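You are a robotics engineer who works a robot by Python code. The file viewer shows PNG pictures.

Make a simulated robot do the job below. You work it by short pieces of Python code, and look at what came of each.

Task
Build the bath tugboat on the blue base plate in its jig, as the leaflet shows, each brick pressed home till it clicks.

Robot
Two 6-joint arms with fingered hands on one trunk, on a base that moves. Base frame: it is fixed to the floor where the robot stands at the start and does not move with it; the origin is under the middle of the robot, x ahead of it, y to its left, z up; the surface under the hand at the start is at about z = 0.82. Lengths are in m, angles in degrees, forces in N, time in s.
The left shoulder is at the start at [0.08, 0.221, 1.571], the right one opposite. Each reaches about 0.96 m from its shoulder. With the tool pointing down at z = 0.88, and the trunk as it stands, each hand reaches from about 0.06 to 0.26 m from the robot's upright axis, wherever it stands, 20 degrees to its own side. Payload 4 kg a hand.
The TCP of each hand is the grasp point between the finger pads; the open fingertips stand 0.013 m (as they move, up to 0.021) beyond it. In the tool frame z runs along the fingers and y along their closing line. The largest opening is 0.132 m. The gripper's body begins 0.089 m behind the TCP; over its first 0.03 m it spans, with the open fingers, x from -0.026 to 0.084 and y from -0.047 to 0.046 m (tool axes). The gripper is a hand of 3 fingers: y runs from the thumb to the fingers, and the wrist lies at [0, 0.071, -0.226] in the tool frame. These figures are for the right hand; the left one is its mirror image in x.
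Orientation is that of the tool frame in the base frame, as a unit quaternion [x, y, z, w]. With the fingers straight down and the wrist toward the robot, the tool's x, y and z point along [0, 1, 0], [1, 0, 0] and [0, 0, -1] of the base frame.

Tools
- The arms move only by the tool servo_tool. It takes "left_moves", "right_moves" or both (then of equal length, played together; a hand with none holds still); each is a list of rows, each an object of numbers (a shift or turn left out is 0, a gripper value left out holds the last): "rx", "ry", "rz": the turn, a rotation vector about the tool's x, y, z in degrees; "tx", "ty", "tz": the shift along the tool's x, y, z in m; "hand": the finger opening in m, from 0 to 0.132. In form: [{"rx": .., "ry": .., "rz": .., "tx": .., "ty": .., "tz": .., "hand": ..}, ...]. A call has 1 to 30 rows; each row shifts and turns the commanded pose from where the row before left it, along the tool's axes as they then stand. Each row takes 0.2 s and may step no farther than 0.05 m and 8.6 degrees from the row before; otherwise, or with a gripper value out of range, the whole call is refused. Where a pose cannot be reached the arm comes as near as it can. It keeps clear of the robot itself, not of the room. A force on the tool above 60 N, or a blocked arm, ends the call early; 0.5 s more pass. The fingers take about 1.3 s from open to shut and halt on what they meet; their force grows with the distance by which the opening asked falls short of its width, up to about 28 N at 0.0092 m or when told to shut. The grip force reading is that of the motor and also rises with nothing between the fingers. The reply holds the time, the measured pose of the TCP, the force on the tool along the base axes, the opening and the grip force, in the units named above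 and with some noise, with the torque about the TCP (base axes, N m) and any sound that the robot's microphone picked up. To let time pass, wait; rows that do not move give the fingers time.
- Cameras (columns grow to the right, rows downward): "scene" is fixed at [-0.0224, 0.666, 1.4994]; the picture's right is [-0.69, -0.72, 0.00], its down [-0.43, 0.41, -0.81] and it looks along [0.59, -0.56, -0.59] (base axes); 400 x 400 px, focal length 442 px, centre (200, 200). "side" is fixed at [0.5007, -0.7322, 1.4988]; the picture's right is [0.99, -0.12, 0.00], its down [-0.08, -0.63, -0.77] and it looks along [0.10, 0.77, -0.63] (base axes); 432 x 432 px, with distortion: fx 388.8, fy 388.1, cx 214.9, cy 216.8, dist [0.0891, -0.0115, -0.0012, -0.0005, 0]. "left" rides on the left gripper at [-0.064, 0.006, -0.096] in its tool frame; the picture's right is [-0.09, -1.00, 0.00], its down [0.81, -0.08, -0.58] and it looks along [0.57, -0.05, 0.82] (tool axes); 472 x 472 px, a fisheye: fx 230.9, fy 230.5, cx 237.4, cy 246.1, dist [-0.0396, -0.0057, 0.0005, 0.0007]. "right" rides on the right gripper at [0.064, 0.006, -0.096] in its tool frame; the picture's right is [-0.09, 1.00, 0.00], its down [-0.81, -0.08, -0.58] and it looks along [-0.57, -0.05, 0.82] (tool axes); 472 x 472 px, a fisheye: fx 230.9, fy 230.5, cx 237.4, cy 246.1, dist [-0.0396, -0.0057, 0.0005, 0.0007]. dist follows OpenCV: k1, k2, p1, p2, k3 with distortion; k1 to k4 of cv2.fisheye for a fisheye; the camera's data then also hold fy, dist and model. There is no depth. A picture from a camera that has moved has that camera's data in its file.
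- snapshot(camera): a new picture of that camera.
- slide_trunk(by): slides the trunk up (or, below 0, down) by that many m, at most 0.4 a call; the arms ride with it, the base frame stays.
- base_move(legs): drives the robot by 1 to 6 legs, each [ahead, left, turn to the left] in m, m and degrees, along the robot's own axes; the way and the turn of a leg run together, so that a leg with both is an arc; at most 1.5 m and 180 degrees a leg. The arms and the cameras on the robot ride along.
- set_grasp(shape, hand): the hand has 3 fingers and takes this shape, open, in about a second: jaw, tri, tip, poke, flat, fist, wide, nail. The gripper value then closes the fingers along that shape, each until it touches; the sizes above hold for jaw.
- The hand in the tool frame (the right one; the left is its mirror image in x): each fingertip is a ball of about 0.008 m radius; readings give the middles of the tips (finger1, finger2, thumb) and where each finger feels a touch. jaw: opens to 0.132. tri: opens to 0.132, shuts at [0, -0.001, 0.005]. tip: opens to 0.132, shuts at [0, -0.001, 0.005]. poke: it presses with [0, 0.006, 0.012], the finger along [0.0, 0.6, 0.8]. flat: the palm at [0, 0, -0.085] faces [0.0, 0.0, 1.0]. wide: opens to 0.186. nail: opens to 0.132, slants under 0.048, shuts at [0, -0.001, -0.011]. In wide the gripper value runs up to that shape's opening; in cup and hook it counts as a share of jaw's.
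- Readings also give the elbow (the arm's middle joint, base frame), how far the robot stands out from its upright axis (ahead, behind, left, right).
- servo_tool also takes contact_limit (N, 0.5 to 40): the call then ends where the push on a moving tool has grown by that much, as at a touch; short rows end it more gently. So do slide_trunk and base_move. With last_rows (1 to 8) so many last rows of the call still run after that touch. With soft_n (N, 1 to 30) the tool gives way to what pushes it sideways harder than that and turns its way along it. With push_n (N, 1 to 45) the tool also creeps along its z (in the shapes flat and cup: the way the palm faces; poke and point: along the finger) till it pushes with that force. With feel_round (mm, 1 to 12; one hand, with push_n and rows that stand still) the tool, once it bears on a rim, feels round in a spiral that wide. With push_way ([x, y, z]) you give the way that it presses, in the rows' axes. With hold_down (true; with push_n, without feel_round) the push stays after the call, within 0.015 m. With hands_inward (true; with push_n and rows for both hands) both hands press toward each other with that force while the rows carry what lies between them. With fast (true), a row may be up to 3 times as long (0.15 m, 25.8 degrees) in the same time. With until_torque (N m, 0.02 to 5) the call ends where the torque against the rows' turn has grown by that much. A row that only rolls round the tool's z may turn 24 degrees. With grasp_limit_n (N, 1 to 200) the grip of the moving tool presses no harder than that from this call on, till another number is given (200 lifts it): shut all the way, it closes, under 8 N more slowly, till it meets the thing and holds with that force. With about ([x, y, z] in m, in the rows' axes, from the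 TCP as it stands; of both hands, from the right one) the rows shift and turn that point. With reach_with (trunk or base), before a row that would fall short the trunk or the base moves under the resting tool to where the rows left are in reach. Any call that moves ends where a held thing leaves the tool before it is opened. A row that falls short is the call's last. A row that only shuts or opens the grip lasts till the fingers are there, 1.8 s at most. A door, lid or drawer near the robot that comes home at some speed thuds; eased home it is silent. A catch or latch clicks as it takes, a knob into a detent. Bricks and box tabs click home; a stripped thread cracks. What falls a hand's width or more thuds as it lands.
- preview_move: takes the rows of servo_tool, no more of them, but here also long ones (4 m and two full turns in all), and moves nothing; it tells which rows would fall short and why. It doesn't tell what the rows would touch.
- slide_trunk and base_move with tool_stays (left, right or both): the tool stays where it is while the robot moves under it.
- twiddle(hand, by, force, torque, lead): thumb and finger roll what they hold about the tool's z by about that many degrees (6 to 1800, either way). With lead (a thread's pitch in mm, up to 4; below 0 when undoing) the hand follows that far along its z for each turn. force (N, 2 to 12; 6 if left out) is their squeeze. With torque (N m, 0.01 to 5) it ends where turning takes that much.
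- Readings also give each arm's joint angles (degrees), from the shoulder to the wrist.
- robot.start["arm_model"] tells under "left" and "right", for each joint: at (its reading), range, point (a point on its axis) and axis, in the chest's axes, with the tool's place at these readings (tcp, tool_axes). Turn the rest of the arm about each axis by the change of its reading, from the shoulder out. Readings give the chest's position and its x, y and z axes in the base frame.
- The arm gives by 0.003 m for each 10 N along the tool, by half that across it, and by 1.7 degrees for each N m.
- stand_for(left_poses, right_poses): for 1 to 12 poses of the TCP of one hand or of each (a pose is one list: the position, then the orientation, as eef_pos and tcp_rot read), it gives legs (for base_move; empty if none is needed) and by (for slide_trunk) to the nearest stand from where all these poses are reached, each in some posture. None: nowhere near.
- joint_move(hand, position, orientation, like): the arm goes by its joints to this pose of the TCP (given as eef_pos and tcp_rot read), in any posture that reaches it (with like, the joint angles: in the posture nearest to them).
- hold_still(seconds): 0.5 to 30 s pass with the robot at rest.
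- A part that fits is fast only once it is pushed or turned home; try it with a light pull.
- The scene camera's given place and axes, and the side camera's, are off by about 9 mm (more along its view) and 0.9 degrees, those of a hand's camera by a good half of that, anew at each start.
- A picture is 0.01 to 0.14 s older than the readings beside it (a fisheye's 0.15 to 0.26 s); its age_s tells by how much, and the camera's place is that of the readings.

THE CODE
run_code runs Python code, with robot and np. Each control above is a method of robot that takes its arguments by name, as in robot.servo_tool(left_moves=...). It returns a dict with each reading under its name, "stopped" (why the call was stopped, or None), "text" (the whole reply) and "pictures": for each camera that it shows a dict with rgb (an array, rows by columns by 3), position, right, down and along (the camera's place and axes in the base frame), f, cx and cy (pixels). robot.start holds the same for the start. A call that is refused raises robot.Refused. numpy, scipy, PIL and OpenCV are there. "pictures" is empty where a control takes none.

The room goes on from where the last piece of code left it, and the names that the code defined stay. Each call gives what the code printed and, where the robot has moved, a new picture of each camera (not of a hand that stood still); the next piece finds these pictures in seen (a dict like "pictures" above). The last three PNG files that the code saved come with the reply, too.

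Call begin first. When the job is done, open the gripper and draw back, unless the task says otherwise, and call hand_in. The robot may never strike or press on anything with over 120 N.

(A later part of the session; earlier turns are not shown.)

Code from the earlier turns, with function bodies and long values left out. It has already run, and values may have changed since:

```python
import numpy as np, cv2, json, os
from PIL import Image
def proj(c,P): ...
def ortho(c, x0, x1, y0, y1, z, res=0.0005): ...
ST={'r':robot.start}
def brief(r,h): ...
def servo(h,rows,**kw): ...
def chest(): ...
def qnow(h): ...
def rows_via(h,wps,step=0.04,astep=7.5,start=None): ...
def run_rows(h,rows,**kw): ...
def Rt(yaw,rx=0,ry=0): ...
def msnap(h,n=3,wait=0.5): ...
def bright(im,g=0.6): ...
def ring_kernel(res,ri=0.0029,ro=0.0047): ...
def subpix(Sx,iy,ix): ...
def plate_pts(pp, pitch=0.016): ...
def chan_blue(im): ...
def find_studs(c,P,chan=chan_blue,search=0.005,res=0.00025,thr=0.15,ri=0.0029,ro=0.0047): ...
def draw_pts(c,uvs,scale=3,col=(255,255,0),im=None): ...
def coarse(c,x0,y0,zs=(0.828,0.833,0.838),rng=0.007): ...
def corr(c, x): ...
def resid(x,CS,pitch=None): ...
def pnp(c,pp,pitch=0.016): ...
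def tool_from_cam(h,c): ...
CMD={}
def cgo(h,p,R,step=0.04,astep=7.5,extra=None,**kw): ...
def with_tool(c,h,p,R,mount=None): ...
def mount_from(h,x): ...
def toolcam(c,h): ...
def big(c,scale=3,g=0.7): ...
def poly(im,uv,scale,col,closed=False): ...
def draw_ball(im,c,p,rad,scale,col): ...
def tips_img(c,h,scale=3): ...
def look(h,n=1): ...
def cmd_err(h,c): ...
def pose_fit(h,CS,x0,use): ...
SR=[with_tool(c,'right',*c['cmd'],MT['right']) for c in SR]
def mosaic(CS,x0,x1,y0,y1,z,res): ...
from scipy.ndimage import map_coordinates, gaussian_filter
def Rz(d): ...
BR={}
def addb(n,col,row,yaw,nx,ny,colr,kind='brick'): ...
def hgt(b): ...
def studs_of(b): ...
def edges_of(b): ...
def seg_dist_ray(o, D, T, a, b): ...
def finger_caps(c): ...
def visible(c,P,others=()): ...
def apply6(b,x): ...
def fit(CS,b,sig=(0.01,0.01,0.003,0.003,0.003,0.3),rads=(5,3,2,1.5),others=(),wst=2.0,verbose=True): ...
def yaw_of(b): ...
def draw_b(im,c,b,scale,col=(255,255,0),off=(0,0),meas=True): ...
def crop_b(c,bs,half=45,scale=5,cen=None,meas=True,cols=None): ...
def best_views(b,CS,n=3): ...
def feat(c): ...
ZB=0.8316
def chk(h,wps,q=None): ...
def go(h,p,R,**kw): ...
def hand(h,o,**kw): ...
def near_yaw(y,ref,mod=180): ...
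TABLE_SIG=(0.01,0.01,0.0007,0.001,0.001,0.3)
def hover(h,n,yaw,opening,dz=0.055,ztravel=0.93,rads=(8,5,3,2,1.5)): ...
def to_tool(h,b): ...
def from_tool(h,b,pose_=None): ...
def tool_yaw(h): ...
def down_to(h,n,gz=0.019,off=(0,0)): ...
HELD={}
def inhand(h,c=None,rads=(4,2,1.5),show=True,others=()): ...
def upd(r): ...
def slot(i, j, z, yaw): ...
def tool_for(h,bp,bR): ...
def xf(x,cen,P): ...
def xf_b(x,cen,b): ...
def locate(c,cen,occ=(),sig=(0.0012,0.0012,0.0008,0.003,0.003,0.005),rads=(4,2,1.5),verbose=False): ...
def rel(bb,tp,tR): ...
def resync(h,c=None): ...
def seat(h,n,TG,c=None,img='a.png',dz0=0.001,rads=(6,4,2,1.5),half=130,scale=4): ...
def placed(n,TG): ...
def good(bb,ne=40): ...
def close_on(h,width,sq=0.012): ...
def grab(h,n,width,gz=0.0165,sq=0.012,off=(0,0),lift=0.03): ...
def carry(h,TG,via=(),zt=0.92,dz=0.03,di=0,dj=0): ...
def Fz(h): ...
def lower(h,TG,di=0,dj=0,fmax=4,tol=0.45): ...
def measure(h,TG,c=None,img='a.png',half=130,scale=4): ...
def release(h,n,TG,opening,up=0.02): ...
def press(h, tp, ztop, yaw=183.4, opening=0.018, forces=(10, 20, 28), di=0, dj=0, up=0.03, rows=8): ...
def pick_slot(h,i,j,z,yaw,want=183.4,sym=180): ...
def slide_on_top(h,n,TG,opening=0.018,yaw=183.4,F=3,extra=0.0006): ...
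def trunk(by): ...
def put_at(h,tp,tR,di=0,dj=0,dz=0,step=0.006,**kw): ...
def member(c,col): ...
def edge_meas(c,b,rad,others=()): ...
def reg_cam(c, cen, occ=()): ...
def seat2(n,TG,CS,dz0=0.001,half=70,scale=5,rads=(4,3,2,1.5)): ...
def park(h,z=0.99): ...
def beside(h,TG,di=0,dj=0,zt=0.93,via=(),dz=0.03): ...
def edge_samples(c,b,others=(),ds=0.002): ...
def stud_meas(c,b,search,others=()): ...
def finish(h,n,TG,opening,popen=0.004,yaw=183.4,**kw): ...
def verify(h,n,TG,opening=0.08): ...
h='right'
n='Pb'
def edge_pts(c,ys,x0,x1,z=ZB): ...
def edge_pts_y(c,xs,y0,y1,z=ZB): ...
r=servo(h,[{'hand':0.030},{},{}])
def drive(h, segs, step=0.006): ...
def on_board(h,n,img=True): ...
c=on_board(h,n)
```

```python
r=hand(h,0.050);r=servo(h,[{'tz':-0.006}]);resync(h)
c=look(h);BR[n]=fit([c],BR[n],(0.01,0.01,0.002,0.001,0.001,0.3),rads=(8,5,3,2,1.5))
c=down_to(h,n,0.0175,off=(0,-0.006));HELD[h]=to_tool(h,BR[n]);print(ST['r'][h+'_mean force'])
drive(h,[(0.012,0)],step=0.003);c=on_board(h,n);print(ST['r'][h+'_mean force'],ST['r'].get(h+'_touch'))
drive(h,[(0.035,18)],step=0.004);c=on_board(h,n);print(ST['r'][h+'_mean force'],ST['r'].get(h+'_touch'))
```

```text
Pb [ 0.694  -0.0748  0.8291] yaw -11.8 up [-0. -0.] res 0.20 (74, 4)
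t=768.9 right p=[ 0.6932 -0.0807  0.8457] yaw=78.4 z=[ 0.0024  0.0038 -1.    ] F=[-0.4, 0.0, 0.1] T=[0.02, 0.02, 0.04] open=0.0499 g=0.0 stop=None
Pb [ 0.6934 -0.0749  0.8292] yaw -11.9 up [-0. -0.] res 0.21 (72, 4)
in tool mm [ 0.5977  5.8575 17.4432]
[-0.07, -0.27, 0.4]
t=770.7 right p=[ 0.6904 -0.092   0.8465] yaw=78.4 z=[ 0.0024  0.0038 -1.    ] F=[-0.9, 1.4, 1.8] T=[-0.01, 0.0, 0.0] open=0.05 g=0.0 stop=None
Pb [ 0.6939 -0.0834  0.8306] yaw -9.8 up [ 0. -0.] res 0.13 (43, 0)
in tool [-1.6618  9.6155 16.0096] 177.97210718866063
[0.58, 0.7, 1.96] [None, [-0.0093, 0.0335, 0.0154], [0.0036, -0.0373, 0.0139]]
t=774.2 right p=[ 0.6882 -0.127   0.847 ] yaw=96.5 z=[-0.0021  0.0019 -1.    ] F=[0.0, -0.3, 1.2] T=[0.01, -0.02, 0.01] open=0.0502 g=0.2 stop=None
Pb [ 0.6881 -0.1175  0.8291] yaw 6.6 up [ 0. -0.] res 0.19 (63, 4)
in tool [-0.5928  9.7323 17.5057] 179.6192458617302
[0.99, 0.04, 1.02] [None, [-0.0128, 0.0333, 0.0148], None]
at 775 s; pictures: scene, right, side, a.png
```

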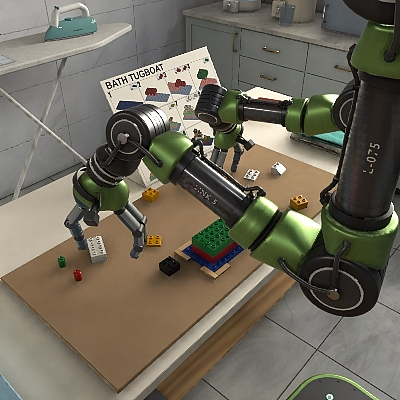

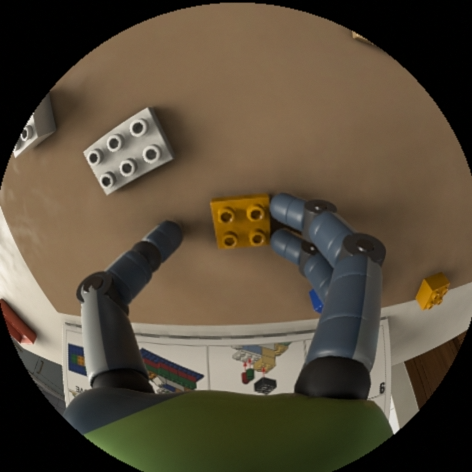

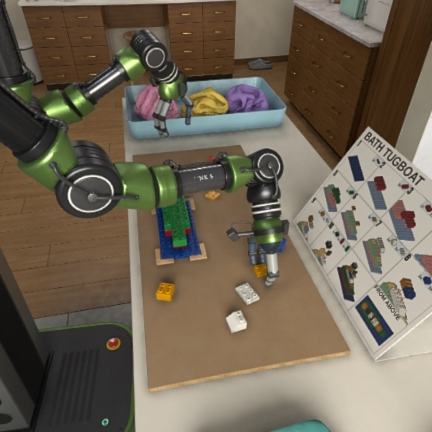

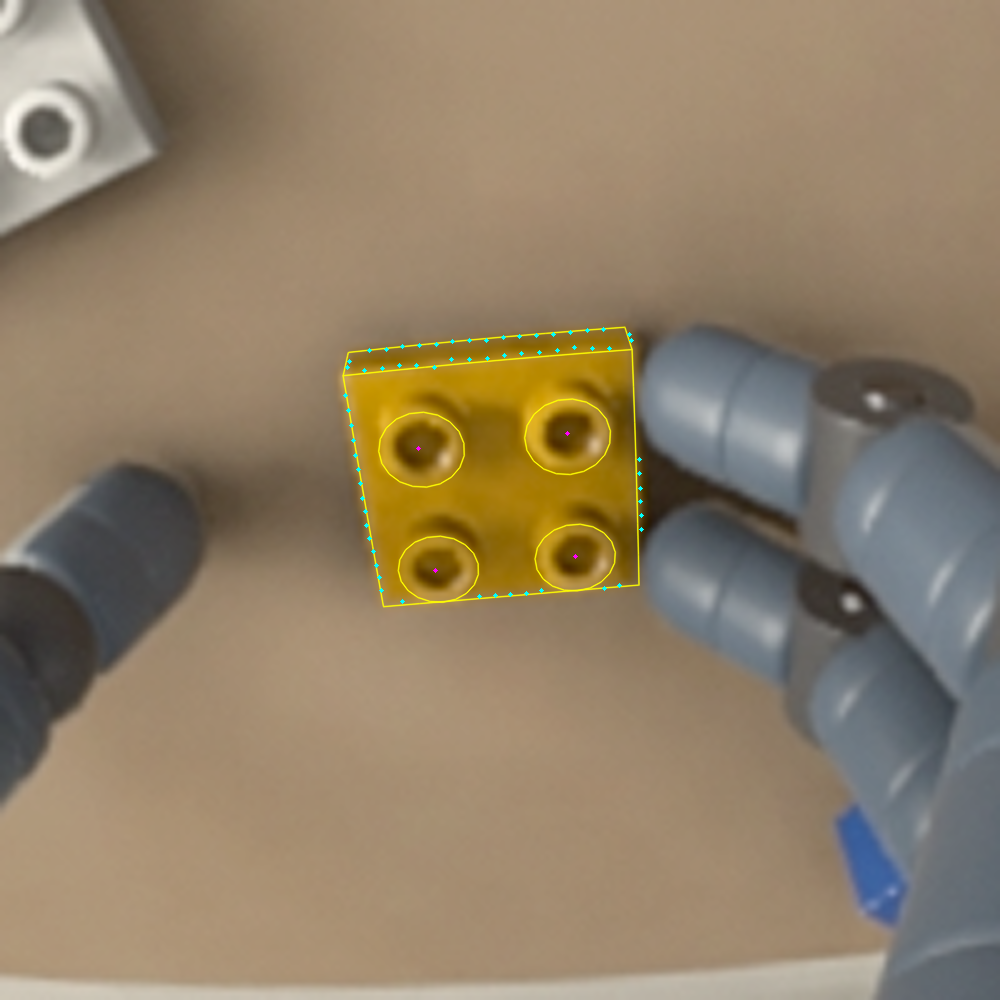

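```python
go(h,CMD[h][0]+[0,0,0.0005],CMD[h][1])
drive(h,[(0.02,5),(0.06,0)],step=0.005);c=on_board(h,n,False);print(ST['r'][h+'_mean force'],ST['r'].get(h+'_touch'))
assert abs(HELD[h]['p'][0])<0.004
drive(h,[(0.04,-7.9),(0.06,0)],step=0.005);c=on_board(h,n);print(ST['r'][h+'_mean force'],ST['r'].get(h+'_touch'))
b=BR[n];E=edge_pts_y(c,np.arange(b['p'][0]-0.09,b['p'][0]+0.07,0.005),-0.325,-0.365,z=b['p'][2]);print(E.T)
```

```text
t=778.9 right p=[ 0.7024 -0.2057  0.8471] yaw=101.5 z=[ 0.0004 -0.004  -1.    ] F=[-0.5, 0.1, 0.3] T=[-0.01, -0.02, 0.0] open=0.05 g=0.1 stop=None
Pb [ 0.7025 -0.1955  0.8286] yaw 11.4 up [ 0. -0.] res 0.15 (59, 4)
in tool [-1.3033 10.3557 18.53  ] 179.74407658211646
[0.15, -0.06, -0.21] None
t=783.7 right p=[ 0.7129 -0.3046  0.8465] yaw=93.6 z=[-0.0021  0.0019 -1.    ] F=[-0.9, 0.9, 0.6] T=[0.06, -0.03, -0.02] open=0.0502 g=0.1 stop=None
Pb [ 0.7121 -0.2947  0.8292] yaw 3.9 up [0. 0.] res 0.18 (60, 4)
in tool [-1.0467 10.6976 17.9303] 179.40500004529383
[-0.13, 0.61, 1.16] [None, [-0.0122, 0.034, 0.0156], None]
[[ 0.6221  0.6271  0.6321  0.6371  0.6421  0.6471  0.6521  0.6571  0.6621  0.6671  0.6721  0.6771  0.6821  0.6871  0.6921  0.6971  0.7021  0.7071  0.7571
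   0.7621  0.7671  0.7721  0.7771  0.7821]
 [-0.3518 -0.3516 -0.3512 -0.351  -0.3504 -0.3502 -0.35   -0.3496 -0.3492 -0.349  -0.3486 -0.3484 -0.3478 -0.3474 -0.3472 -0.3468 -0.3466 -0.3464 -0.343
  -0.3428 -0.3424 -0.342  -0.3416 -0.3412]]
at 784 s; pictures: scene, right, side, a.png
```

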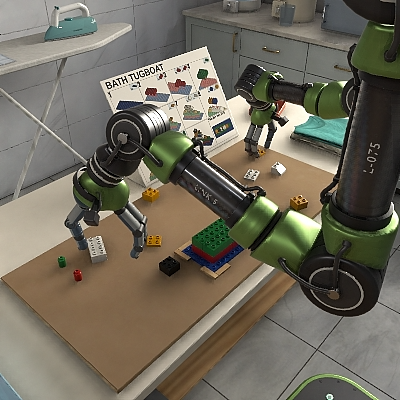

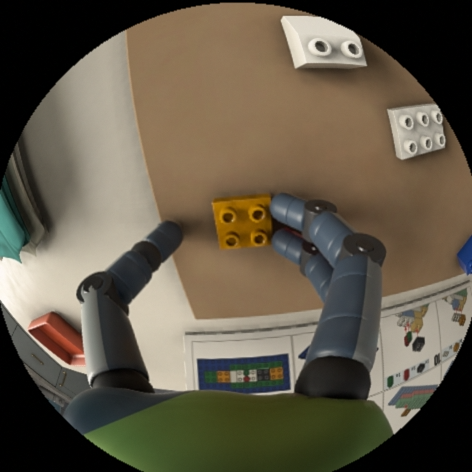

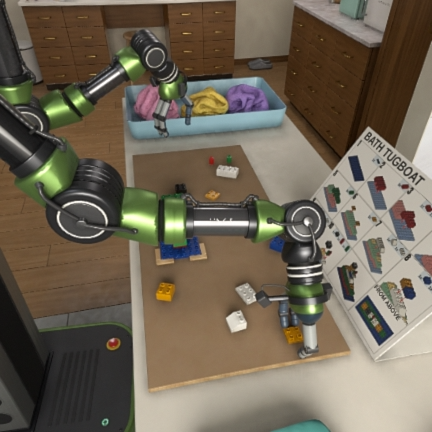

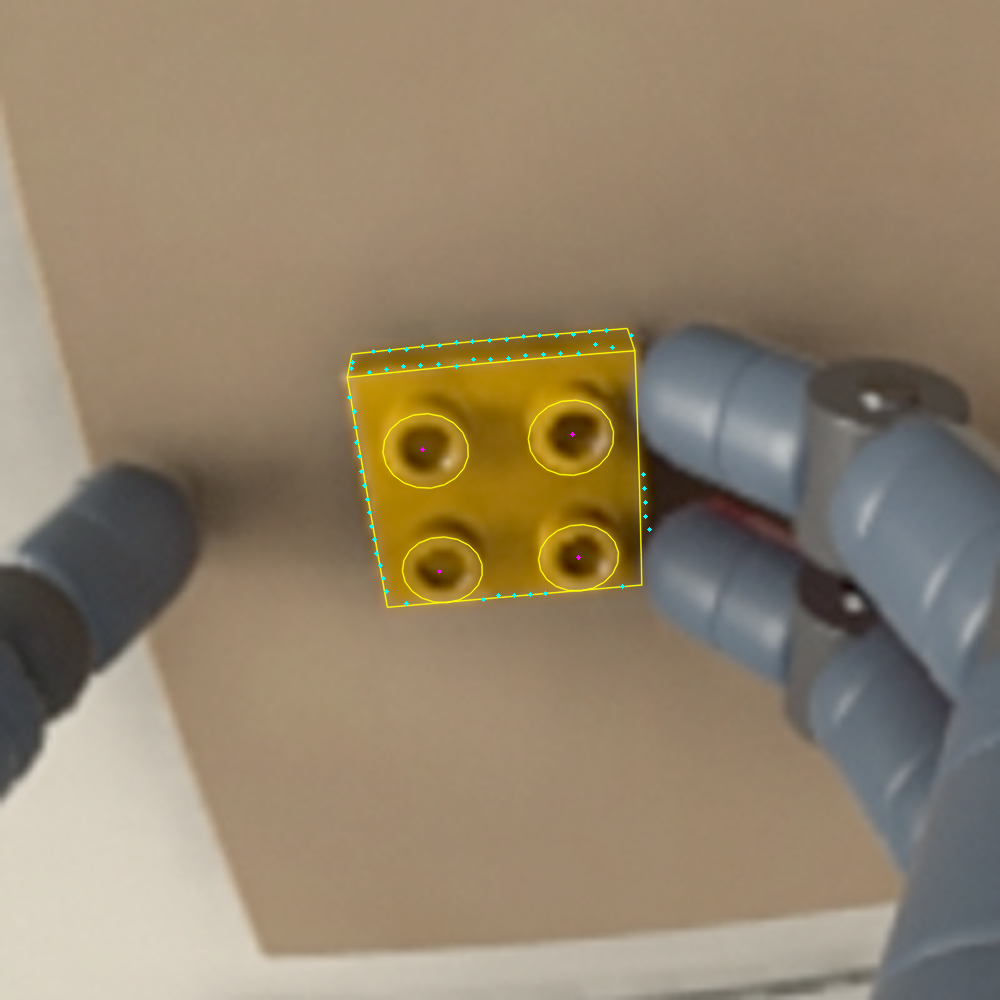

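```python
drive(h,[(0.0412,0)],step=0.004);c=on_board(h,n,False)
b=BR[n];E=edge_pts_y(c,np.arange(b['p'][0]-0.07,b['p'][0]-0.025,0.005),-0.335,-0.365,z=b['p'][2]);k=np.polyfit(E[:,0],E[:,1],1);print('centre inside edge by',b['p'][1]-np.polyval(k,b['p'][0]))
def tilted_pose(b,yaw,tilt=12,hc=0.0059):
    # hc: height of the midpoint of the tip centres above the part's underside
    R=Rt(yaw,-tilt) if Rt(yaw,-tilt)[2,1]>0 else Rt(yaw,tilt)   # tool +y (fingers) points upward
    return b['p']+[0,0,hc]-R@np.array([0,0,0.004]),R
p,R=CMD[h];go(h,p+R[:,1]*0.009+[0,0,0.004],R,step=0.004)
yaw=near_yaw(yaw_of(b),tool_yaw(h),90)
hand(h,0.044)
p,R=tilted_pose(b,yaw);print(p,R)
go(h,p+[0,0,0.010],R,step=0.004,astep=4);r=go(h,p+[0,0,0.002],R,step=0.003);brief(r,h)
c=look(h);BR[n]=fit([c],b,(0.01,0.01,0.002,0.001,0.001,0.3),rads=(6,4,2,1.5));HELD[h]=to_tool(h,BR[n]);print(HELD[h]['p']*1000,ST['r'][h+'_mean force'],ST['r'].get(h+'_touch'))
Image.fromarray(crop_b(c,[BR[n]],100,5)).save('a.png')
```

```text
t=787.0 right p=[ 0.7151 -0.3471  0.8467] yaw=93.6 z=[-0.0021  0.0019 -1.    ] F=[-1.0, 1.1, 0.7] T=[-0.01, 0.01, -0.02] open=0.0501 g=0.1 stop=None
Pb [ 0.7142 -0.3367  0.8291] yaw 0.9 up [-0. -0.] res 0.13 (57, 4)
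in tool [-0.7414  9.9133 18.0463] -177.58358264661743
centre inside edge by 0.007680135352838902
[ 0.7142 -0.3375  0.8389] [[-0.9999 -0.0147 -0.0031]
 [-0.015   0.978   0.2079]
 [ 0.      0.2079 -0.9781]]
t=791.4 right p=[ 0.7164 -0.3364  0.8415] yaw=91.0 z=[-0.0038  0.2048 -0.9788] F=[-0.1, 0.4, 2.0] T=[-0.1, 0.01, -0.01] open=0.0442 g=0.1 stop=None
Pb [ 0.7137 -0.3365  0.8295] yaw 1.3 up [ 0. -0.] res 0.22 (72, 4)
[ 0.467  -1.4126 11.3384] [-0.24, -0.71, 1.98] [None, None, [-0.0006, -0.0336, 0.0129]]
at 792 s; pictures: scene, right, side, a.png
```

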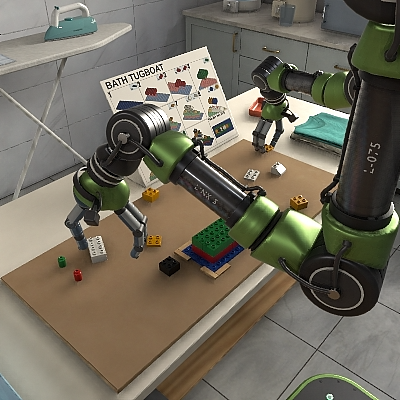

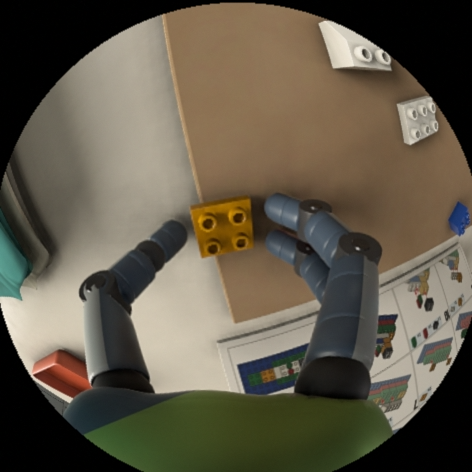

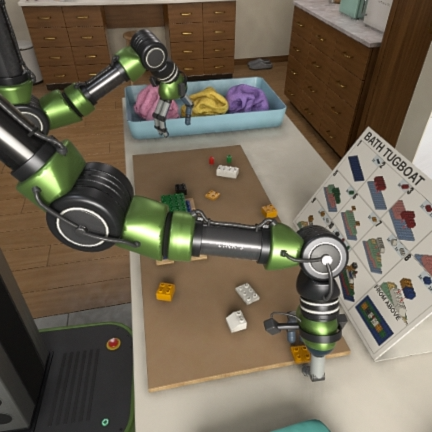

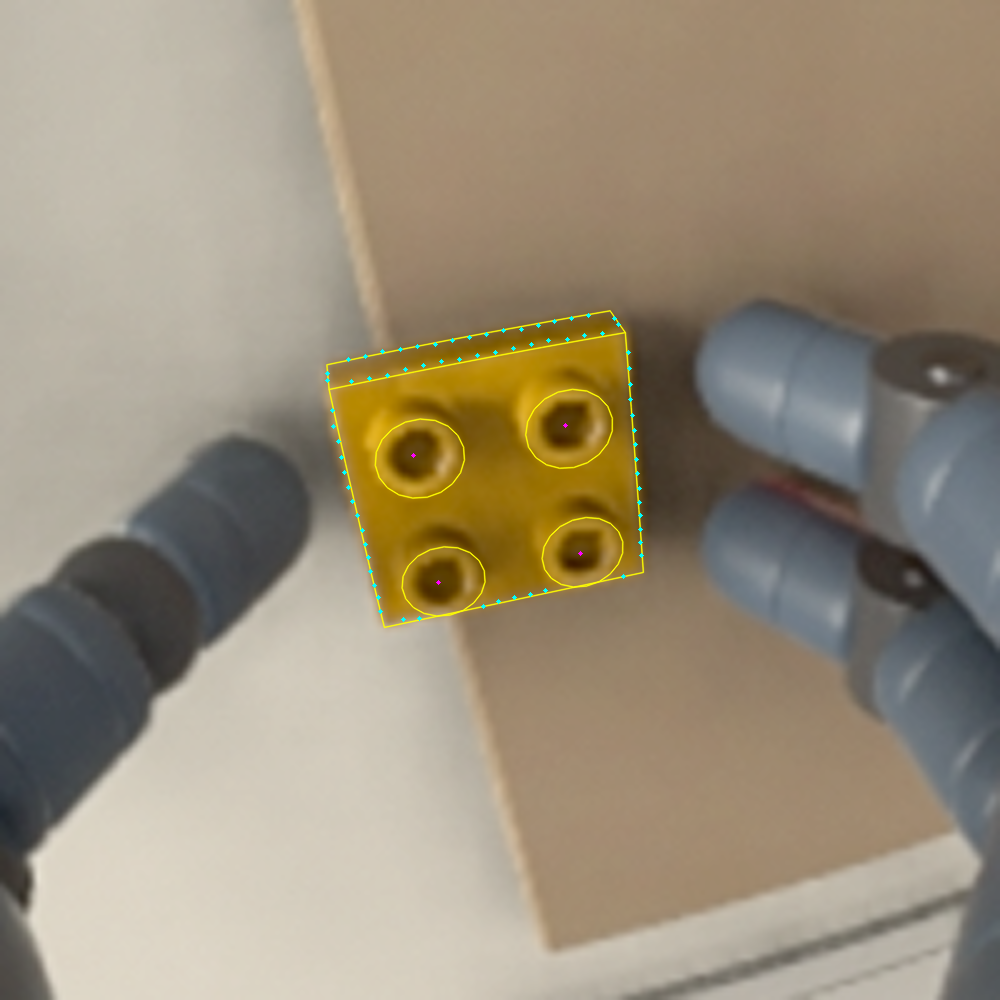

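```python
import inspect
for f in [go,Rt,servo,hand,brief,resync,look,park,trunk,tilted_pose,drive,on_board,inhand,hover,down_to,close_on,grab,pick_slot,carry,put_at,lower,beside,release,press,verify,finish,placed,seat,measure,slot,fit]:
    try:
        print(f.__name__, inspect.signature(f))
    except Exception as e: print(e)
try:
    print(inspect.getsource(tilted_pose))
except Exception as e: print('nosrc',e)
print(CMD['right'])
print(BR)
from PIL import Image
s=robot.snapshot(camera='right')
Image.fromarray(s['pictures']['right']['rgb']).resize((944,944),Image.LANCZOS).save('r.png')
s2=robot.snapshot(camera='side')
Image.fromarray(s2['pictures']['side']['rgb']).resize((864,864),Image.LANCZOS).save('s.png')
print(s['text'])
```

```text
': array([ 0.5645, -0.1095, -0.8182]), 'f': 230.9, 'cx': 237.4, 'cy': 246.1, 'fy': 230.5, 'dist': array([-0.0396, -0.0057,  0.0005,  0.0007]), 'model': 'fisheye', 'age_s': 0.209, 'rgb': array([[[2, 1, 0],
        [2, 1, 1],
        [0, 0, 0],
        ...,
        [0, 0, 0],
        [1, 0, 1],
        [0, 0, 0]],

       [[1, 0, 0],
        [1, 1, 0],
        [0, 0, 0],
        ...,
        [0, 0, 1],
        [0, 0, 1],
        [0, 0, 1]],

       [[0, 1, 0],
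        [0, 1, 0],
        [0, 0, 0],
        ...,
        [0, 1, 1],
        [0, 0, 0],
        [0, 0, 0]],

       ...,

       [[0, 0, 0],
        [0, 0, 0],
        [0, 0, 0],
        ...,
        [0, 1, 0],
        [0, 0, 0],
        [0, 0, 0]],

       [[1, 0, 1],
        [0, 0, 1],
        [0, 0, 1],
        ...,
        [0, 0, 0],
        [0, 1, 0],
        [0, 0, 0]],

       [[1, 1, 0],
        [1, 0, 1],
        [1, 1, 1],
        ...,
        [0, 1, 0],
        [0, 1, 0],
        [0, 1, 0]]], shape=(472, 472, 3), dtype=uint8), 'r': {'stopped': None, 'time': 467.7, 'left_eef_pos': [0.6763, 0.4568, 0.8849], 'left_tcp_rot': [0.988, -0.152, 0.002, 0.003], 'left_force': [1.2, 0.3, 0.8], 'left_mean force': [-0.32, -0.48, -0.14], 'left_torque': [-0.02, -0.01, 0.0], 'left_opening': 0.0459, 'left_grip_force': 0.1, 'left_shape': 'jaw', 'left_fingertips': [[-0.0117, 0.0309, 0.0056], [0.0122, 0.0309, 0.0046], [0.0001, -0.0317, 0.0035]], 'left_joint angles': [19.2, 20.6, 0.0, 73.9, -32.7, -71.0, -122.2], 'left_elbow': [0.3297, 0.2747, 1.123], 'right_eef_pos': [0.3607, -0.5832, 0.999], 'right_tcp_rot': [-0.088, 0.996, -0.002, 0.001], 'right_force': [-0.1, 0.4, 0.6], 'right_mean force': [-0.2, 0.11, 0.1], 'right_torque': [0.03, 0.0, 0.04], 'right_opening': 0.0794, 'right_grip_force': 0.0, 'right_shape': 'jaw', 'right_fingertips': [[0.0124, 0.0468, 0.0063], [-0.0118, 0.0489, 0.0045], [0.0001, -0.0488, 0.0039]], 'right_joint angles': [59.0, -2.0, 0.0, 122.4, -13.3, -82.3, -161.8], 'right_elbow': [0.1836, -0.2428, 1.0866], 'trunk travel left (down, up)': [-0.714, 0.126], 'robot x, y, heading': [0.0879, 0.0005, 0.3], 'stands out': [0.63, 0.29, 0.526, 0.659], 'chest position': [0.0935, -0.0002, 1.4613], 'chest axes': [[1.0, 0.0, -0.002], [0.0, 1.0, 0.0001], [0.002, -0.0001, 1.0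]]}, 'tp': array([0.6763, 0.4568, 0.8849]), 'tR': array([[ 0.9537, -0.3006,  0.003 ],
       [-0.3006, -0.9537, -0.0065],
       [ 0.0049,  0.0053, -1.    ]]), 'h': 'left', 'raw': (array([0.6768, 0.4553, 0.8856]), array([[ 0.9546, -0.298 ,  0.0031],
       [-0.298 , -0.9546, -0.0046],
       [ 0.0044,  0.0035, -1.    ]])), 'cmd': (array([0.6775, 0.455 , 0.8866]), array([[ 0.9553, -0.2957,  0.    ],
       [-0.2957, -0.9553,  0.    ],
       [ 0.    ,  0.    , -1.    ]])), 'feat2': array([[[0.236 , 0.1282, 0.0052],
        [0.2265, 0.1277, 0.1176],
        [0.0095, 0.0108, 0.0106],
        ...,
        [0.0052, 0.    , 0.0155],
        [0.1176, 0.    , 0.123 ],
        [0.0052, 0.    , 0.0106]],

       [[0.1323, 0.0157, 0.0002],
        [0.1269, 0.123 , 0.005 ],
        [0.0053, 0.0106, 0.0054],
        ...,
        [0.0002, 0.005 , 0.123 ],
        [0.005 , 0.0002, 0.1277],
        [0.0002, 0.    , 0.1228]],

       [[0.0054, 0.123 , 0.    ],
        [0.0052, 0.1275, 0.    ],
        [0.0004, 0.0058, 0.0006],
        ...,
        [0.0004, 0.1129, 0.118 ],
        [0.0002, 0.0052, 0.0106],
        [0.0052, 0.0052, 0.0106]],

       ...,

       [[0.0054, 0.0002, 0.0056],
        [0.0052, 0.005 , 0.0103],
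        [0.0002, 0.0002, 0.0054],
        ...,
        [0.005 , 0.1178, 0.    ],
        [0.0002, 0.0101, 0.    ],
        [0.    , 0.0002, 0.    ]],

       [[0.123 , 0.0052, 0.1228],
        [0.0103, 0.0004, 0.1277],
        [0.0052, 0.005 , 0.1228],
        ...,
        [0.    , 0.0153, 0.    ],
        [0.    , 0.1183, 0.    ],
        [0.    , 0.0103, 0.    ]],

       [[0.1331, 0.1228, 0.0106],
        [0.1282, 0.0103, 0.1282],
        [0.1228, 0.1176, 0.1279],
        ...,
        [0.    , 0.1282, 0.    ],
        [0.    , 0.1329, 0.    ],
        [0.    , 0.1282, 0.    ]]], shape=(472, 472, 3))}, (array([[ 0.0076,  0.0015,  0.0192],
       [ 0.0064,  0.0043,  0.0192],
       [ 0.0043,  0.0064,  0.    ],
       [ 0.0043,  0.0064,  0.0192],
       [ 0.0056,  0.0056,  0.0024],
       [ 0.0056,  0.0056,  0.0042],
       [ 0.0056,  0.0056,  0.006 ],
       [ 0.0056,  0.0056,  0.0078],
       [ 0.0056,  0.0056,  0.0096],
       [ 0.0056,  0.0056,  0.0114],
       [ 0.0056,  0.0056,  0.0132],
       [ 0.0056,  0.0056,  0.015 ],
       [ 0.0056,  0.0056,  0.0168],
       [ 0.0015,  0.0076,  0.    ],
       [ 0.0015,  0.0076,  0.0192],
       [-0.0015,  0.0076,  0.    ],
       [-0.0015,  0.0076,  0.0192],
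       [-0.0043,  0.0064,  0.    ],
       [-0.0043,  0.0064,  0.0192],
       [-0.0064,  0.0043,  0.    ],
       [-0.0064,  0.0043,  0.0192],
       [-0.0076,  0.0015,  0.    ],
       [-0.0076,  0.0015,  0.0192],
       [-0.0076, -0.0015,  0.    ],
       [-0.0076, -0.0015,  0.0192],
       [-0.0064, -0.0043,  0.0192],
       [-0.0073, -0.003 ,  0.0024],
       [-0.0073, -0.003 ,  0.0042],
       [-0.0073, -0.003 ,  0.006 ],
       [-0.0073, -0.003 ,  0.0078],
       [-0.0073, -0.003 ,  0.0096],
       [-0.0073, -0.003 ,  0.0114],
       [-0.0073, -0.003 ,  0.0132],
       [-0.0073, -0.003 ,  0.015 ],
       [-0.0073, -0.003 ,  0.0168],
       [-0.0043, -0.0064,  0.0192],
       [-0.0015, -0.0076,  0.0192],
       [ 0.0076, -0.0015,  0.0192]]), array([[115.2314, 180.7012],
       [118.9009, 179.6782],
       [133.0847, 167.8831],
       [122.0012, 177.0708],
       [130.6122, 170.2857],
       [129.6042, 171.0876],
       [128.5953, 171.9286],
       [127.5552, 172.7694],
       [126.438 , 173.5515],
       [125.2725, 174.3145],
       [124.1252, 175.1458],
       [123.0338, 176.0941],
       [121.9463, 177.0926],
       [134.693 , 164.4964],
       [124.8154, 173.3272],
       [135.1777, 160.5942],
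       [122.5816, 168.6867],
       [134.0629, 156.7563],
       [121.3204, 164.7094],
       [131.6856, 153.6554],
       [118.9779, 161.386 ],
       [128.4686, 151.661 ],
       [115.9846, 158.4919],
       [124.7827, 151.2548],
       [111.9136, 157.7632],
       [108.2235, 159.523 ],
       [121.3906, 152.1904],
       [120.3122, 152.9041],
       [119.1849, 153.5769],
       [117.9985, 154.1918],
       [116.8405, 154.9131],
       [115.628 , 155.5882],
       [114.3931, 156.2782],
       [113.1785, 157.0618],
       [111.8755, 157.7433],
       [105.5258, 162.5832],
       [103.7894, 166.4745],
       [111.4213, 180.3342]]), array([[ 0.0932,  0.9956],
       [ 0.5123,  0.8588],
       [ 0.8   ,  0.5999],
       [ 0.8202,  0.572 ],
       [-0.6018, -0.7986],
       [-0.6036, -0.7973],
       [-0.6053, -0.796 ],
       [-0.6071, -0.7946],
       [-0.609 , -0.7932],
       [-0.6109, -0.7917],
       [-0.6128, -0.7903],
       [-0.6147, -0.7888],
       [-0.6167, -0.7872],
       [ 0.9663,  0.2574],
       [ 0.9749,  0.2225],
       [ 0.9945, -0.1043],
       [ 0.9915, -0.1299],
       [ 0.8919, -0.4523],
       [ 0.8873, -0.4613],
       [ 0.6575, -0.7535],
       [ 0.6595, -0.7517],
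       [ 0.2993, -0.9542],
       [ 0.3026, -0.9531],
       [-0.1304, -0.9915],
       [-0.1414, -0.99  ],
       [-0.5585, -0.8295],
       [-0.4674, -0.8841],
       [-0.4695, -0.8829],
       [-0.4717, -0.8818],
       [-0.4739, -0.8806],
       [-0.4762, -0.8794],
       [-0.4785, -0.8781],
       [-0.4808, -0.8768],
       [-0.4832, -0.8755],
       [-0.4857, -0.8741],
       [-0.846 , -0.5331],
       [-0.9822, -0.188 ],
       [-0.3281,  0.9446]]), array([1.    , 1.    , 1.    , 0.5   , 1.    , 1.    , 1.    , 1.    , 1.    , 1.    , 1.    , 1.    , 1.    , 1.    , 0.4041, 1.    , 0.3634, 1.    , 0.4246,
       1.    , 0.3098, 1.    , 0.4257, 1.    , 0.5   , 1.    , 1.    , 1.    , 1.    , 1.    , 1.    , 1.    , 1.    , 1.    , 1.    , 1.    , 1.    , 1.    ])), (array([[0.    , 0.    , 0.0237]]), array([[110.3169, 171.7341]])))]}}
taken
at 792 s; pictures: r.png, s.png
```

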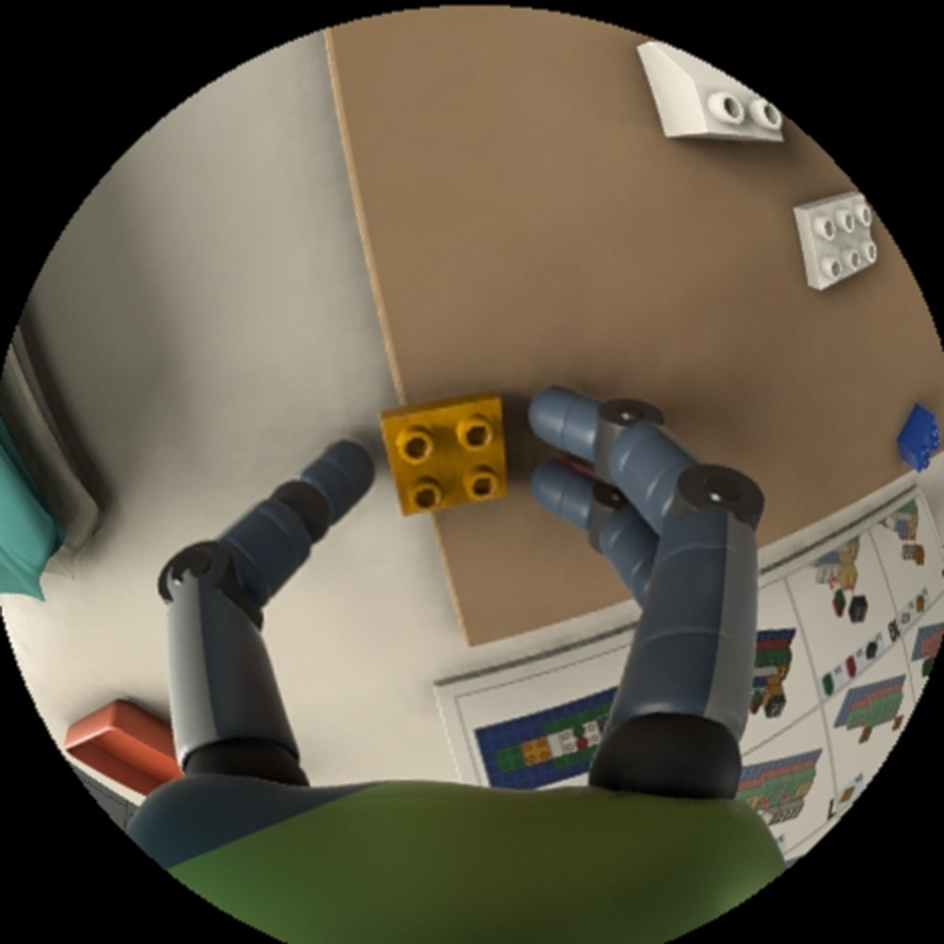

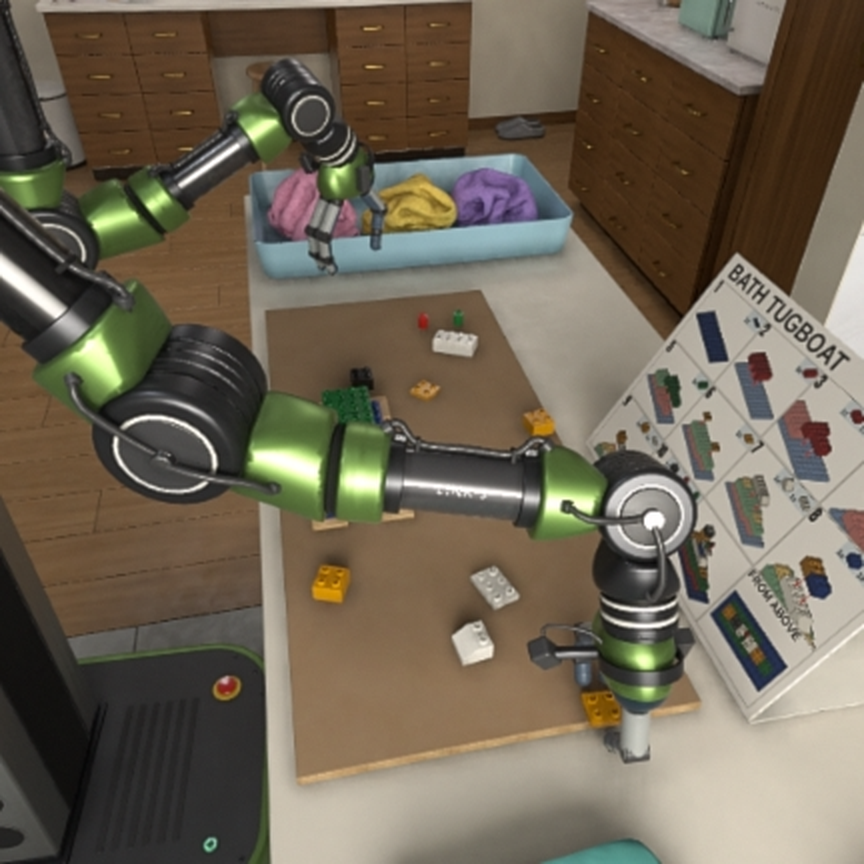

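```python
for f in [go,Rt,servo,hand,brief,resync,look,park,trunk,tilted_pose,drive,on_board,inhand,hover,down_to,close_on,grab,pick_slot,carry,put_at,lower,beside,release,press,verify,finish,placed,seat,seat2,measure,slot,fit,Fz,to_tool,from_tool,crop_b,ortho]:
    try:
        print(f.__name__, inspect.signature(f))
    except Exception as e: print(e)
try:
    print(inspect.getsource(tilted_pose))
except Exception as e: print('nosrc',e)
print(CMD['right'])
for k,v in BR.items(): print(k,{a:(np.round(b,4) if isinstance(b,(float,np.ndarray)) else b) for a,b in v.items() if a not in('obs','views','fit','last') and len(str(b))<120}, list(v.keys()))
r=robot.hold_still(seconds=0.5)
print(r['text'])
```

```text
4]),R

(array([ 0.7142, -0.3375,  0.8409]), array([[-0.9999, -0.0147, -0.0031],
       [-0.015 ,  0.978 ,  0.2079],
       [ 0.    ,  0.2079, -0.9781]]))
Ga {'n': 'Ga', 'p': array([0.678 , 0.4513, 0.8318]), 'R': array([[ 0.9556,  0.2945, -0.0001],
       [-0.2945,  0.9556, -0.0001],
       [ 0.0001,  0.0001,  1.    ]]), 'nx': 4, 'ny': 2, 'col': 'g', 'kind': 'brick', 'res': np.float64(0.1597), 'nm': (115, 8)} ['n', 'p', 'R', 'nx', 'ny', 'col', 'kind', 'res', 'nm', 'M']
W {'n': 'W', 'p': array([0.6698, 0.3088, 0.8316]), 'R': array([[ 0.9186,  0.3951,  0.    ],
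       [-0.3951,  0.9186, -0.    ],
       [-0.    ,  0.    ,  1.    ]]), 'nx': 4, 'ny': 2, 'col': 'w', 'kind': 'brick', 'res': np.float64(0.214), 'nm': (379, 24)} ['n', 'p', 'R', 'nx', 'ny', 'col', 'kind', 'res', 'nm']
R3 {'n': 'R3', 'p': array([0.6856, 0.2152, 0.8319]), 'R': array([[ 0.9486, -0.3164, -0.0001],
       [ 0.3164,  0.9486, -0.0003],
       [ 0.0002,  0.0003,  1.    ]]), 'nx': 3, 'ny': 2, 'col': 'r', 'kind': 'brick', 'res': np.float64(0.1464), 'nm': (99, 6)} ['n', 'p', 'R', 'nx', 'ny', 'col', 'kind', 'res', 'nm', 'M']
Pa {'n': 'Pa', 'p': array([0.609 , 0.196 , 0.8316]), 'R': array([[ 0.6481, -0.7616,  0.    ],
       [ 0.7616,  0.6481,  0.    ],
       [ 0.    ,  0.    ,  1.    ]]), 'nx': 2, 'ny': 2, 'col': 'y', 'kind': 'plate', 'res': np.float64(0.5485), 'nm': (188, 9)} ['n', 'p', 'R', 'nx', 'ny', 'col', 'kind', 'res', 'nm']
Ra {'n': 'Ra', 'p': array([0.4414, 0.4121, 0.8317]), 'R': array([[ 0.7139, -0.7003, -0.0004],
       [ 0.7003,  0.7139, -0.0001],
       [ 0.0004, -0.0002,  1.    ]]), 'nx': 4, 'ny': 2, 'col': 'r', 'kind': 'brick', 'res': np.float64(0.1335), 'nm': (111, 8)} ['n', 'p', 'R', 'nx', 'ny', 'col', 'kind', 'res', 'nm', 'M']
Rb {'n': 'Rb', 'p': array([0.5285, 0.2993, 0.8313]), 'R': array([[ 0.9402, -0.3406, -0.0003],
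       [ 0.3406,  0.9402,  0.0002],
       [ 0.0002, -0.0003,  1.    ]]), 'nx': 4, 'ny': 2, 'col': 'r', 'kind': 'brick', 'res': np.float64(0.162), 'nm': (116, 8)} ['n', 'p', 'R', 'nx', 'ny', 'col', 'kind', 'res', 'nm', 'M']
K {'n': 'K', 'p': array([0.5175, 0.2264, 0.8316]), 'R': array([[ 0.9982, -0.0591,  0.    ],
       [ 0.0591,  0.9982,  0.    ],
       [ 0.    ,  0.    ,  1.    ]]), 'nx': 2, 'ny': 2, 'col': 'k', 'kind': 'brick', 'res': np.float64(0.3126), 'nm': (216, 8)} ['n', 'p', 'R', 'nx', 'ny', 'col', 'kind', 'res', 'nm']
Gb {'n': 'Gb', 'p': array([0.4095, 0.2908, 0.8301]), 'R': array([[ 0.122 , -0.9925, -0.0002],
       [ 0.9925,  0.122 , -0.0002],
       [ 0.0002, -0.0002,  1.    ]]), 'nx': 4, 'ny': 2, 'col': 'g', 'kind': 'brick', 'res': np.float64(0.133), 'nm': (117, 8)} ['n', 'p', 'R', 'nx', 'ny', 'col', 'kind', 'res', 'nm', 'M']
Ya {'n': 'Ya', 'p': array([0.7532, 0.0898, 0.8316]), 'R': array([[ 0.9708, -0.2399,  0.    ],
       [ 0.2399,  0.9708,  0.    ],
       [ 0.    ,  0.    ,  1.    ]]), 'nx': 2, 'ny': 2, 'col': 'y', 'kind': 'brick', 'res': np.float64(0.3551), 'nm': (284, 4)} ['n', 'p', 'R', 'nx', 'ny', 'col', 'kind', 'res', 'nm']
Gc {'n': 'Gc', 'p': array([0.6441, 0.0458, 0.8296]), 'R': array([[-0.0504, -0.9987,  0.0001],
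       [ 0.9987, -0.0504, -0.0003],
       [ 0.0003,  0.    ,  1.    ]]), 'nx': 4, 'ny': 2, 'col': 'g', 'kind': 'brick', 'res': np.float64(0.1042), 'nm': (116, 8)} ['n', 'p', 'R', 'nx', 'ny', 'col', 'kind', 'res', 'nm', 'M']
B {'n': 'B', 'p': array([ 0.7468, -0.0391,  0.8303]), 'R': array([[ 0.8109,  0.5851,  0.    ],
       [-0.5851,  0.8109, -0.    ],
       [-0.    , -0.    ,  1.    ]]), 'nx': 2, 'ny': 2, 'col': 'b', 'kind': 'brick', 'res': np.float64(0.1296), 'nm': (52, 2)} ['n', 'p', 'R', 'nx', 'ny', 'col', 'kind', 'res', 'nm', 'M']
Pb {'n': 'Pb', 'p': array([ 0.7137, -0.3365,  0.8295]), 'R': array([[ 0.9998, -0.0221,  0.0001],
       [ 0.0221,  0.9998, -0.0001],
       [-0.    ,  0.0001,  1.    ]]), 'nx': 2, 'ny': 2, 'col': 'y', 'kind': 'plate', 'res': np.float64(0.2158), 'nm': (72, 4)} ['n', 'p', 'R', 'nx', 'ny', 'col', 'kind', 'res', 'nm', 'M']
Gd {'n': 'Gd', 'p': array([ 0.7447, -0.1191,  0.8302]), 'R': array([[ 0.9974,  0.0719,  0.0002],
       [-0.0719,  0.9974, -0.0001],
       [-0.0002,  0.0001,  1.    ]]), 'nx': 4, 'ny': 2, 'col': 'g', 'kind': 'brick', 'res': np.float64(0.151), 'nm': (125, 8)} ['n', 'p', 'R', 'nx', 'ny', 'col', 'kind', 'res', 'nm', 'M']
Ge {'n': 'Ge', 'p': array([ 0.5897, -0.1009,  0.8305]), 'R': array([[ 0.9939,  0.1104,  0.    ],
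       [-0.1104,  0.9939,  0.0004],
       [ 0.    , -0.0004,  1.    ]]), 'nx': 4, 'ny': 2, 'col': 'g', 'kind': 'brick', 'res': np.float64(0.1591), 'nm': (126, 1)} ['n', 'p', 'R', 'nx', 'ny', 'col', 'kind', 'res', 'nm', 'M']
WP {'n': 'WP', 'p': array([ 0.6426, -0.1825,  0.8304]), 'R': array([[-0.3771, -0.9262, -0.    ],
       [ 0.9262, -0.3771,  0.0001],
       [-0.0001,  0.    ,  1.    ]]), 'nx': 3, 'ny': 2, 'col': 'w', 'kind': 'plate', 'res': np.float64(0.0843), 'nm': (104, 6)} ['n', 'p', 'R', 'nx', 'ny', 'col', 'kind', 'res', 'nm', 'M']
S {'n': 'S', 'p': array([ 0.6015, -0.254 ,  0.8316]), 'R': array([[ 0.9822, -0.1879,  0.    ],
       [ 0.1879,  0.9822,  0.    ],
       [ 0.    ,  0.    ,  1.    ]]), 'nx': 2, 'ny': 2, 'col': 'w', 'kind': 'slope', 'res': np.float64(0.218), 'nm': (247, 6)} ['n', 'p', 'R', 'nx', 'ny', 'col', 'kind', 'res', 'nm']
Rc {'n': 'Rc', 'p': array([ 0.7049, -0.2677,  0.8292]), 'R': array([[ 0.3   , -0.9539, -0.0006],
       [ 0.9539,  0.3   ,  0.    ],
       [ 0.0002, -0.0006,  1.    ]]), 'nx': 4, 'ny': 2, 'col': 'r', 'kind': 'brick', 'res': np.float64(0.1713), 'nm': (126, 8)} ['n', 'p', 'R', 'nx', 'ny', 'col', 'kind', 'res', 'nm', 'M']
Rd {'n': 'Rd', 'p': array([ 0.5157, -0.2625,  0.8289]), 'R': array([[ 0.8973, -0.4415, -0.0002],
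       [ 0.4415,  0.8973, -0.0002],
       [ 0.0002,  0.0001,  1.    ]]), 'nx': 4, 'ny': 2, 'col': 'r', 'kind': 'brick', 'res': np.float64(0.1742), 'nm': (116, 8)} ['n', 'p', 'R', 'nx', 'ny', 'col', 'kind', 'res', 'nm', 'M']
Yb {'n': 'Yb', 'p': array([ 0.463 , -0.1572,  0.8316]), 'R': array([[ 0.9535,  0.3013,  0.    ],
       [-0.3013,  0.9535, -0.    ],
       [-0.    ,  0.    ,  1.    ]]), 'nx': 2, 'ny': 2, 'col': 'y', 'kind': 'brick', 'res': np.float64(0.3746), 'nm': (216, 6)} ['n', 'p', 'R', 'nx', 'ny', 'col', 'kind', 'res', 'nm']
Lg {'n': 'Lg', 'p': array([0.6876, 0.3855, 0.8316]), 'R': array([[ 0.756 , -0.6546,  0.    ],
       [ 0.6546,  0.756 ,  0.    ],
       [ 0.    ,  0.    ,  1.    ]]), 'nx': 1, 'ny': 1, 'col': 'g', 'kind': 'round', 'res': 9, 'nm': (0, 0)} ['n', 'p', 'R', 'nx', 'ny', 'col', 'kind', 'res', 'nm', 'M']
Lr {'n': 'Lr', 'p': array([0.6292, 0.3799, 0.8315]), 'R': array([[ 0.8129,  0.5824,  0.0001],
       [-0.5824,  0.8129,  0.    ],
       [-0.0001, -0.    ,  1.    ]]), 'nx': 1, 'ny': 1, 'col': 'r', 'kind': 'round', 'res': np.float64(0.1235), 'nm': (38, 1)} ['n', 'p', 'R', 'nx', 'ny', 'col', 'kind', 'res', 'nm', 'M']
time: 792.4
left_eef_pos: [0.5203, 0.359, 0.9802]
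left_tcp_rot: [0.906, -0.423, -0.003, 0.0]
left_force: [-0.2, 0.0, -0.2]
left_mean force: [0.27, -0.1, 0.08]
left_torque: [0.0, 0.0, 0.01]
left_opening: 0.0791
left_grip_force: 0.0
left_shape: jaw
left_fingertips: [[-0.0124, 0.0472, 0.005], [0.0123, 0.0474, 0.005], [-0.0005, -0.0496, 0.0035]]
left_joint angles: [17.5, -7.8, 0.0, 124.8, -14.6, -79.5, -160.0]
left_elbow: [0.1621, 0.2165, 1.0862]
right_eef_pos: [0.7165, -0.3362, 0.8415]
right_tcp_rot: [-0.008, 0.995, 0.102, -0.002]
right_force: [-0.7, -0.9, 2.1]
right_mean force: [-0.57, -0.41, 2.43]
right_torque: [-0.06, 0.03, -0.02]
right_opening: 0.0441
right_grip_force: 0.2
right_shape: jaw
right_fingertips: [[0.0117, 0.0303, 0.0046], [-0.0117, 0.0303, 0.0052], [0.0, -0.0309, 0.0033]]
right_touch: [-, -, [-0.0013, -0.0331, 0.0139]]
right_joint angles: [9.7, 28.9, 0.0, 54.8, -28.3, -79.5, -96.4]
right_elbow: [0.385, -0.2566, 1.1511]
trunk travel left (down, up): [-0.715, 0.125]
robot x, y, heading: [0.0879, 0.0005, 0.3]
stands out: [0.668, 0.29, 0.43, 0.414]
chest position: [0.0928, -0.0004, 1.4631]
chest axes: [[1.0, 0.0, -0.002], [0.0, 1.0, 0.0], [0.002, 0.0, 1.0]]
at 792 s; pictures: scene, side
```

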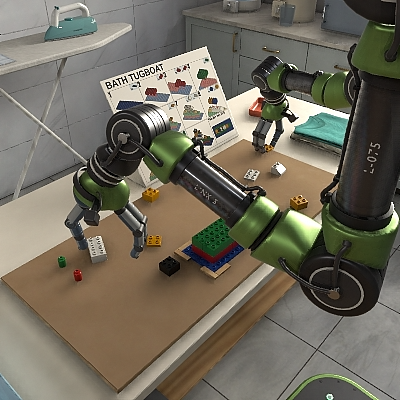

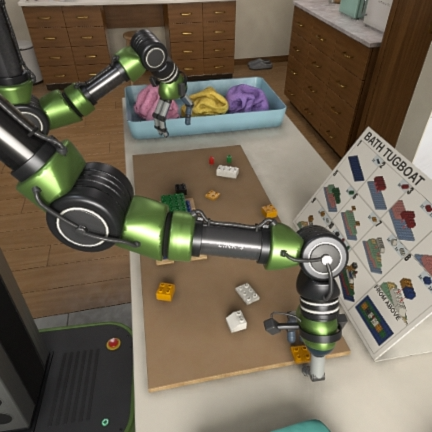

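```python
h='right';n='Pb'
p,R=CMD[h]
b=BR[n]
pp,RR=tilted_pose(b,90.9,8,0.0059)
print(pp,p)
go(h,[pp[0],pp[1]-0.0008,p[2]+0.001],RR,step=0.003)
r=hand(h,0.038);brief(r,h);print(r[h+'_fingertips'],r.get(h+'_touch'))
for k in range(4):
    r=go(h,CMD[h][0]-[0,0,0.001],RR)
    r=servo(h,[{},{}])
    print(CMD[h][0],r[h+'_mean force'],r[h+'_fingertips'],r.get(h+'_touch'))
    if r[h+'_mean force'][2]>2.0: break
c=look(h);bb=fit([c],b,TABLE_SIG,rads=(4,2,1.5));BR[n]=bb;t=to_tool(h,bb);print('in tool mm',t['p']*1000,yaw_of(t))
Image.fromarray(crop_b(c,[bb],90,5)).save('a.png')
```

```text
[ 0.7137 -0.3371  0.8393] [ 0.7142 -0.3375  0.8409]
t=794.0 right p=[ 0.7149 -0.3385  0.8425] yaw=91.1 z=[ 0.0027  0.1477 -0.989 ] F=[-0.3, -2.1, 5.7] T=[0.12, -0.02, -0.02] open=0.0386 g=0.1 stop=None
[[0.0124, 0.0263, 0.0049], [-0.0117, 0.0265, 0.0047], [0.0002, -0.0309, 0.0049]] [[0.0125, 0.0229, 0.013], [-0.0102, 0.0241, 0.0147], None]
[ 0.7137 -0.3379  0.8409] [-1.57, -2.66, 6.95] [[0.012, 0.0268, 0.0051], [-0.0118, 0.0272, 0.005], [-0.0001, -0.0283, 0.0039]] [[0.0131, 0.0264, 0.014], [-0.0099, 0.026, 0.0149], None]
Pb [ 0.7143 -0.3368  0.8295] yaw -0.3 up [ 0. -0.] res 0.12 (26, 0)
in tool mm [-0.5488 -0.5581 11.4135] -178.82254397955157
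at 796 s; pictures: scene, right, side, a.png
```

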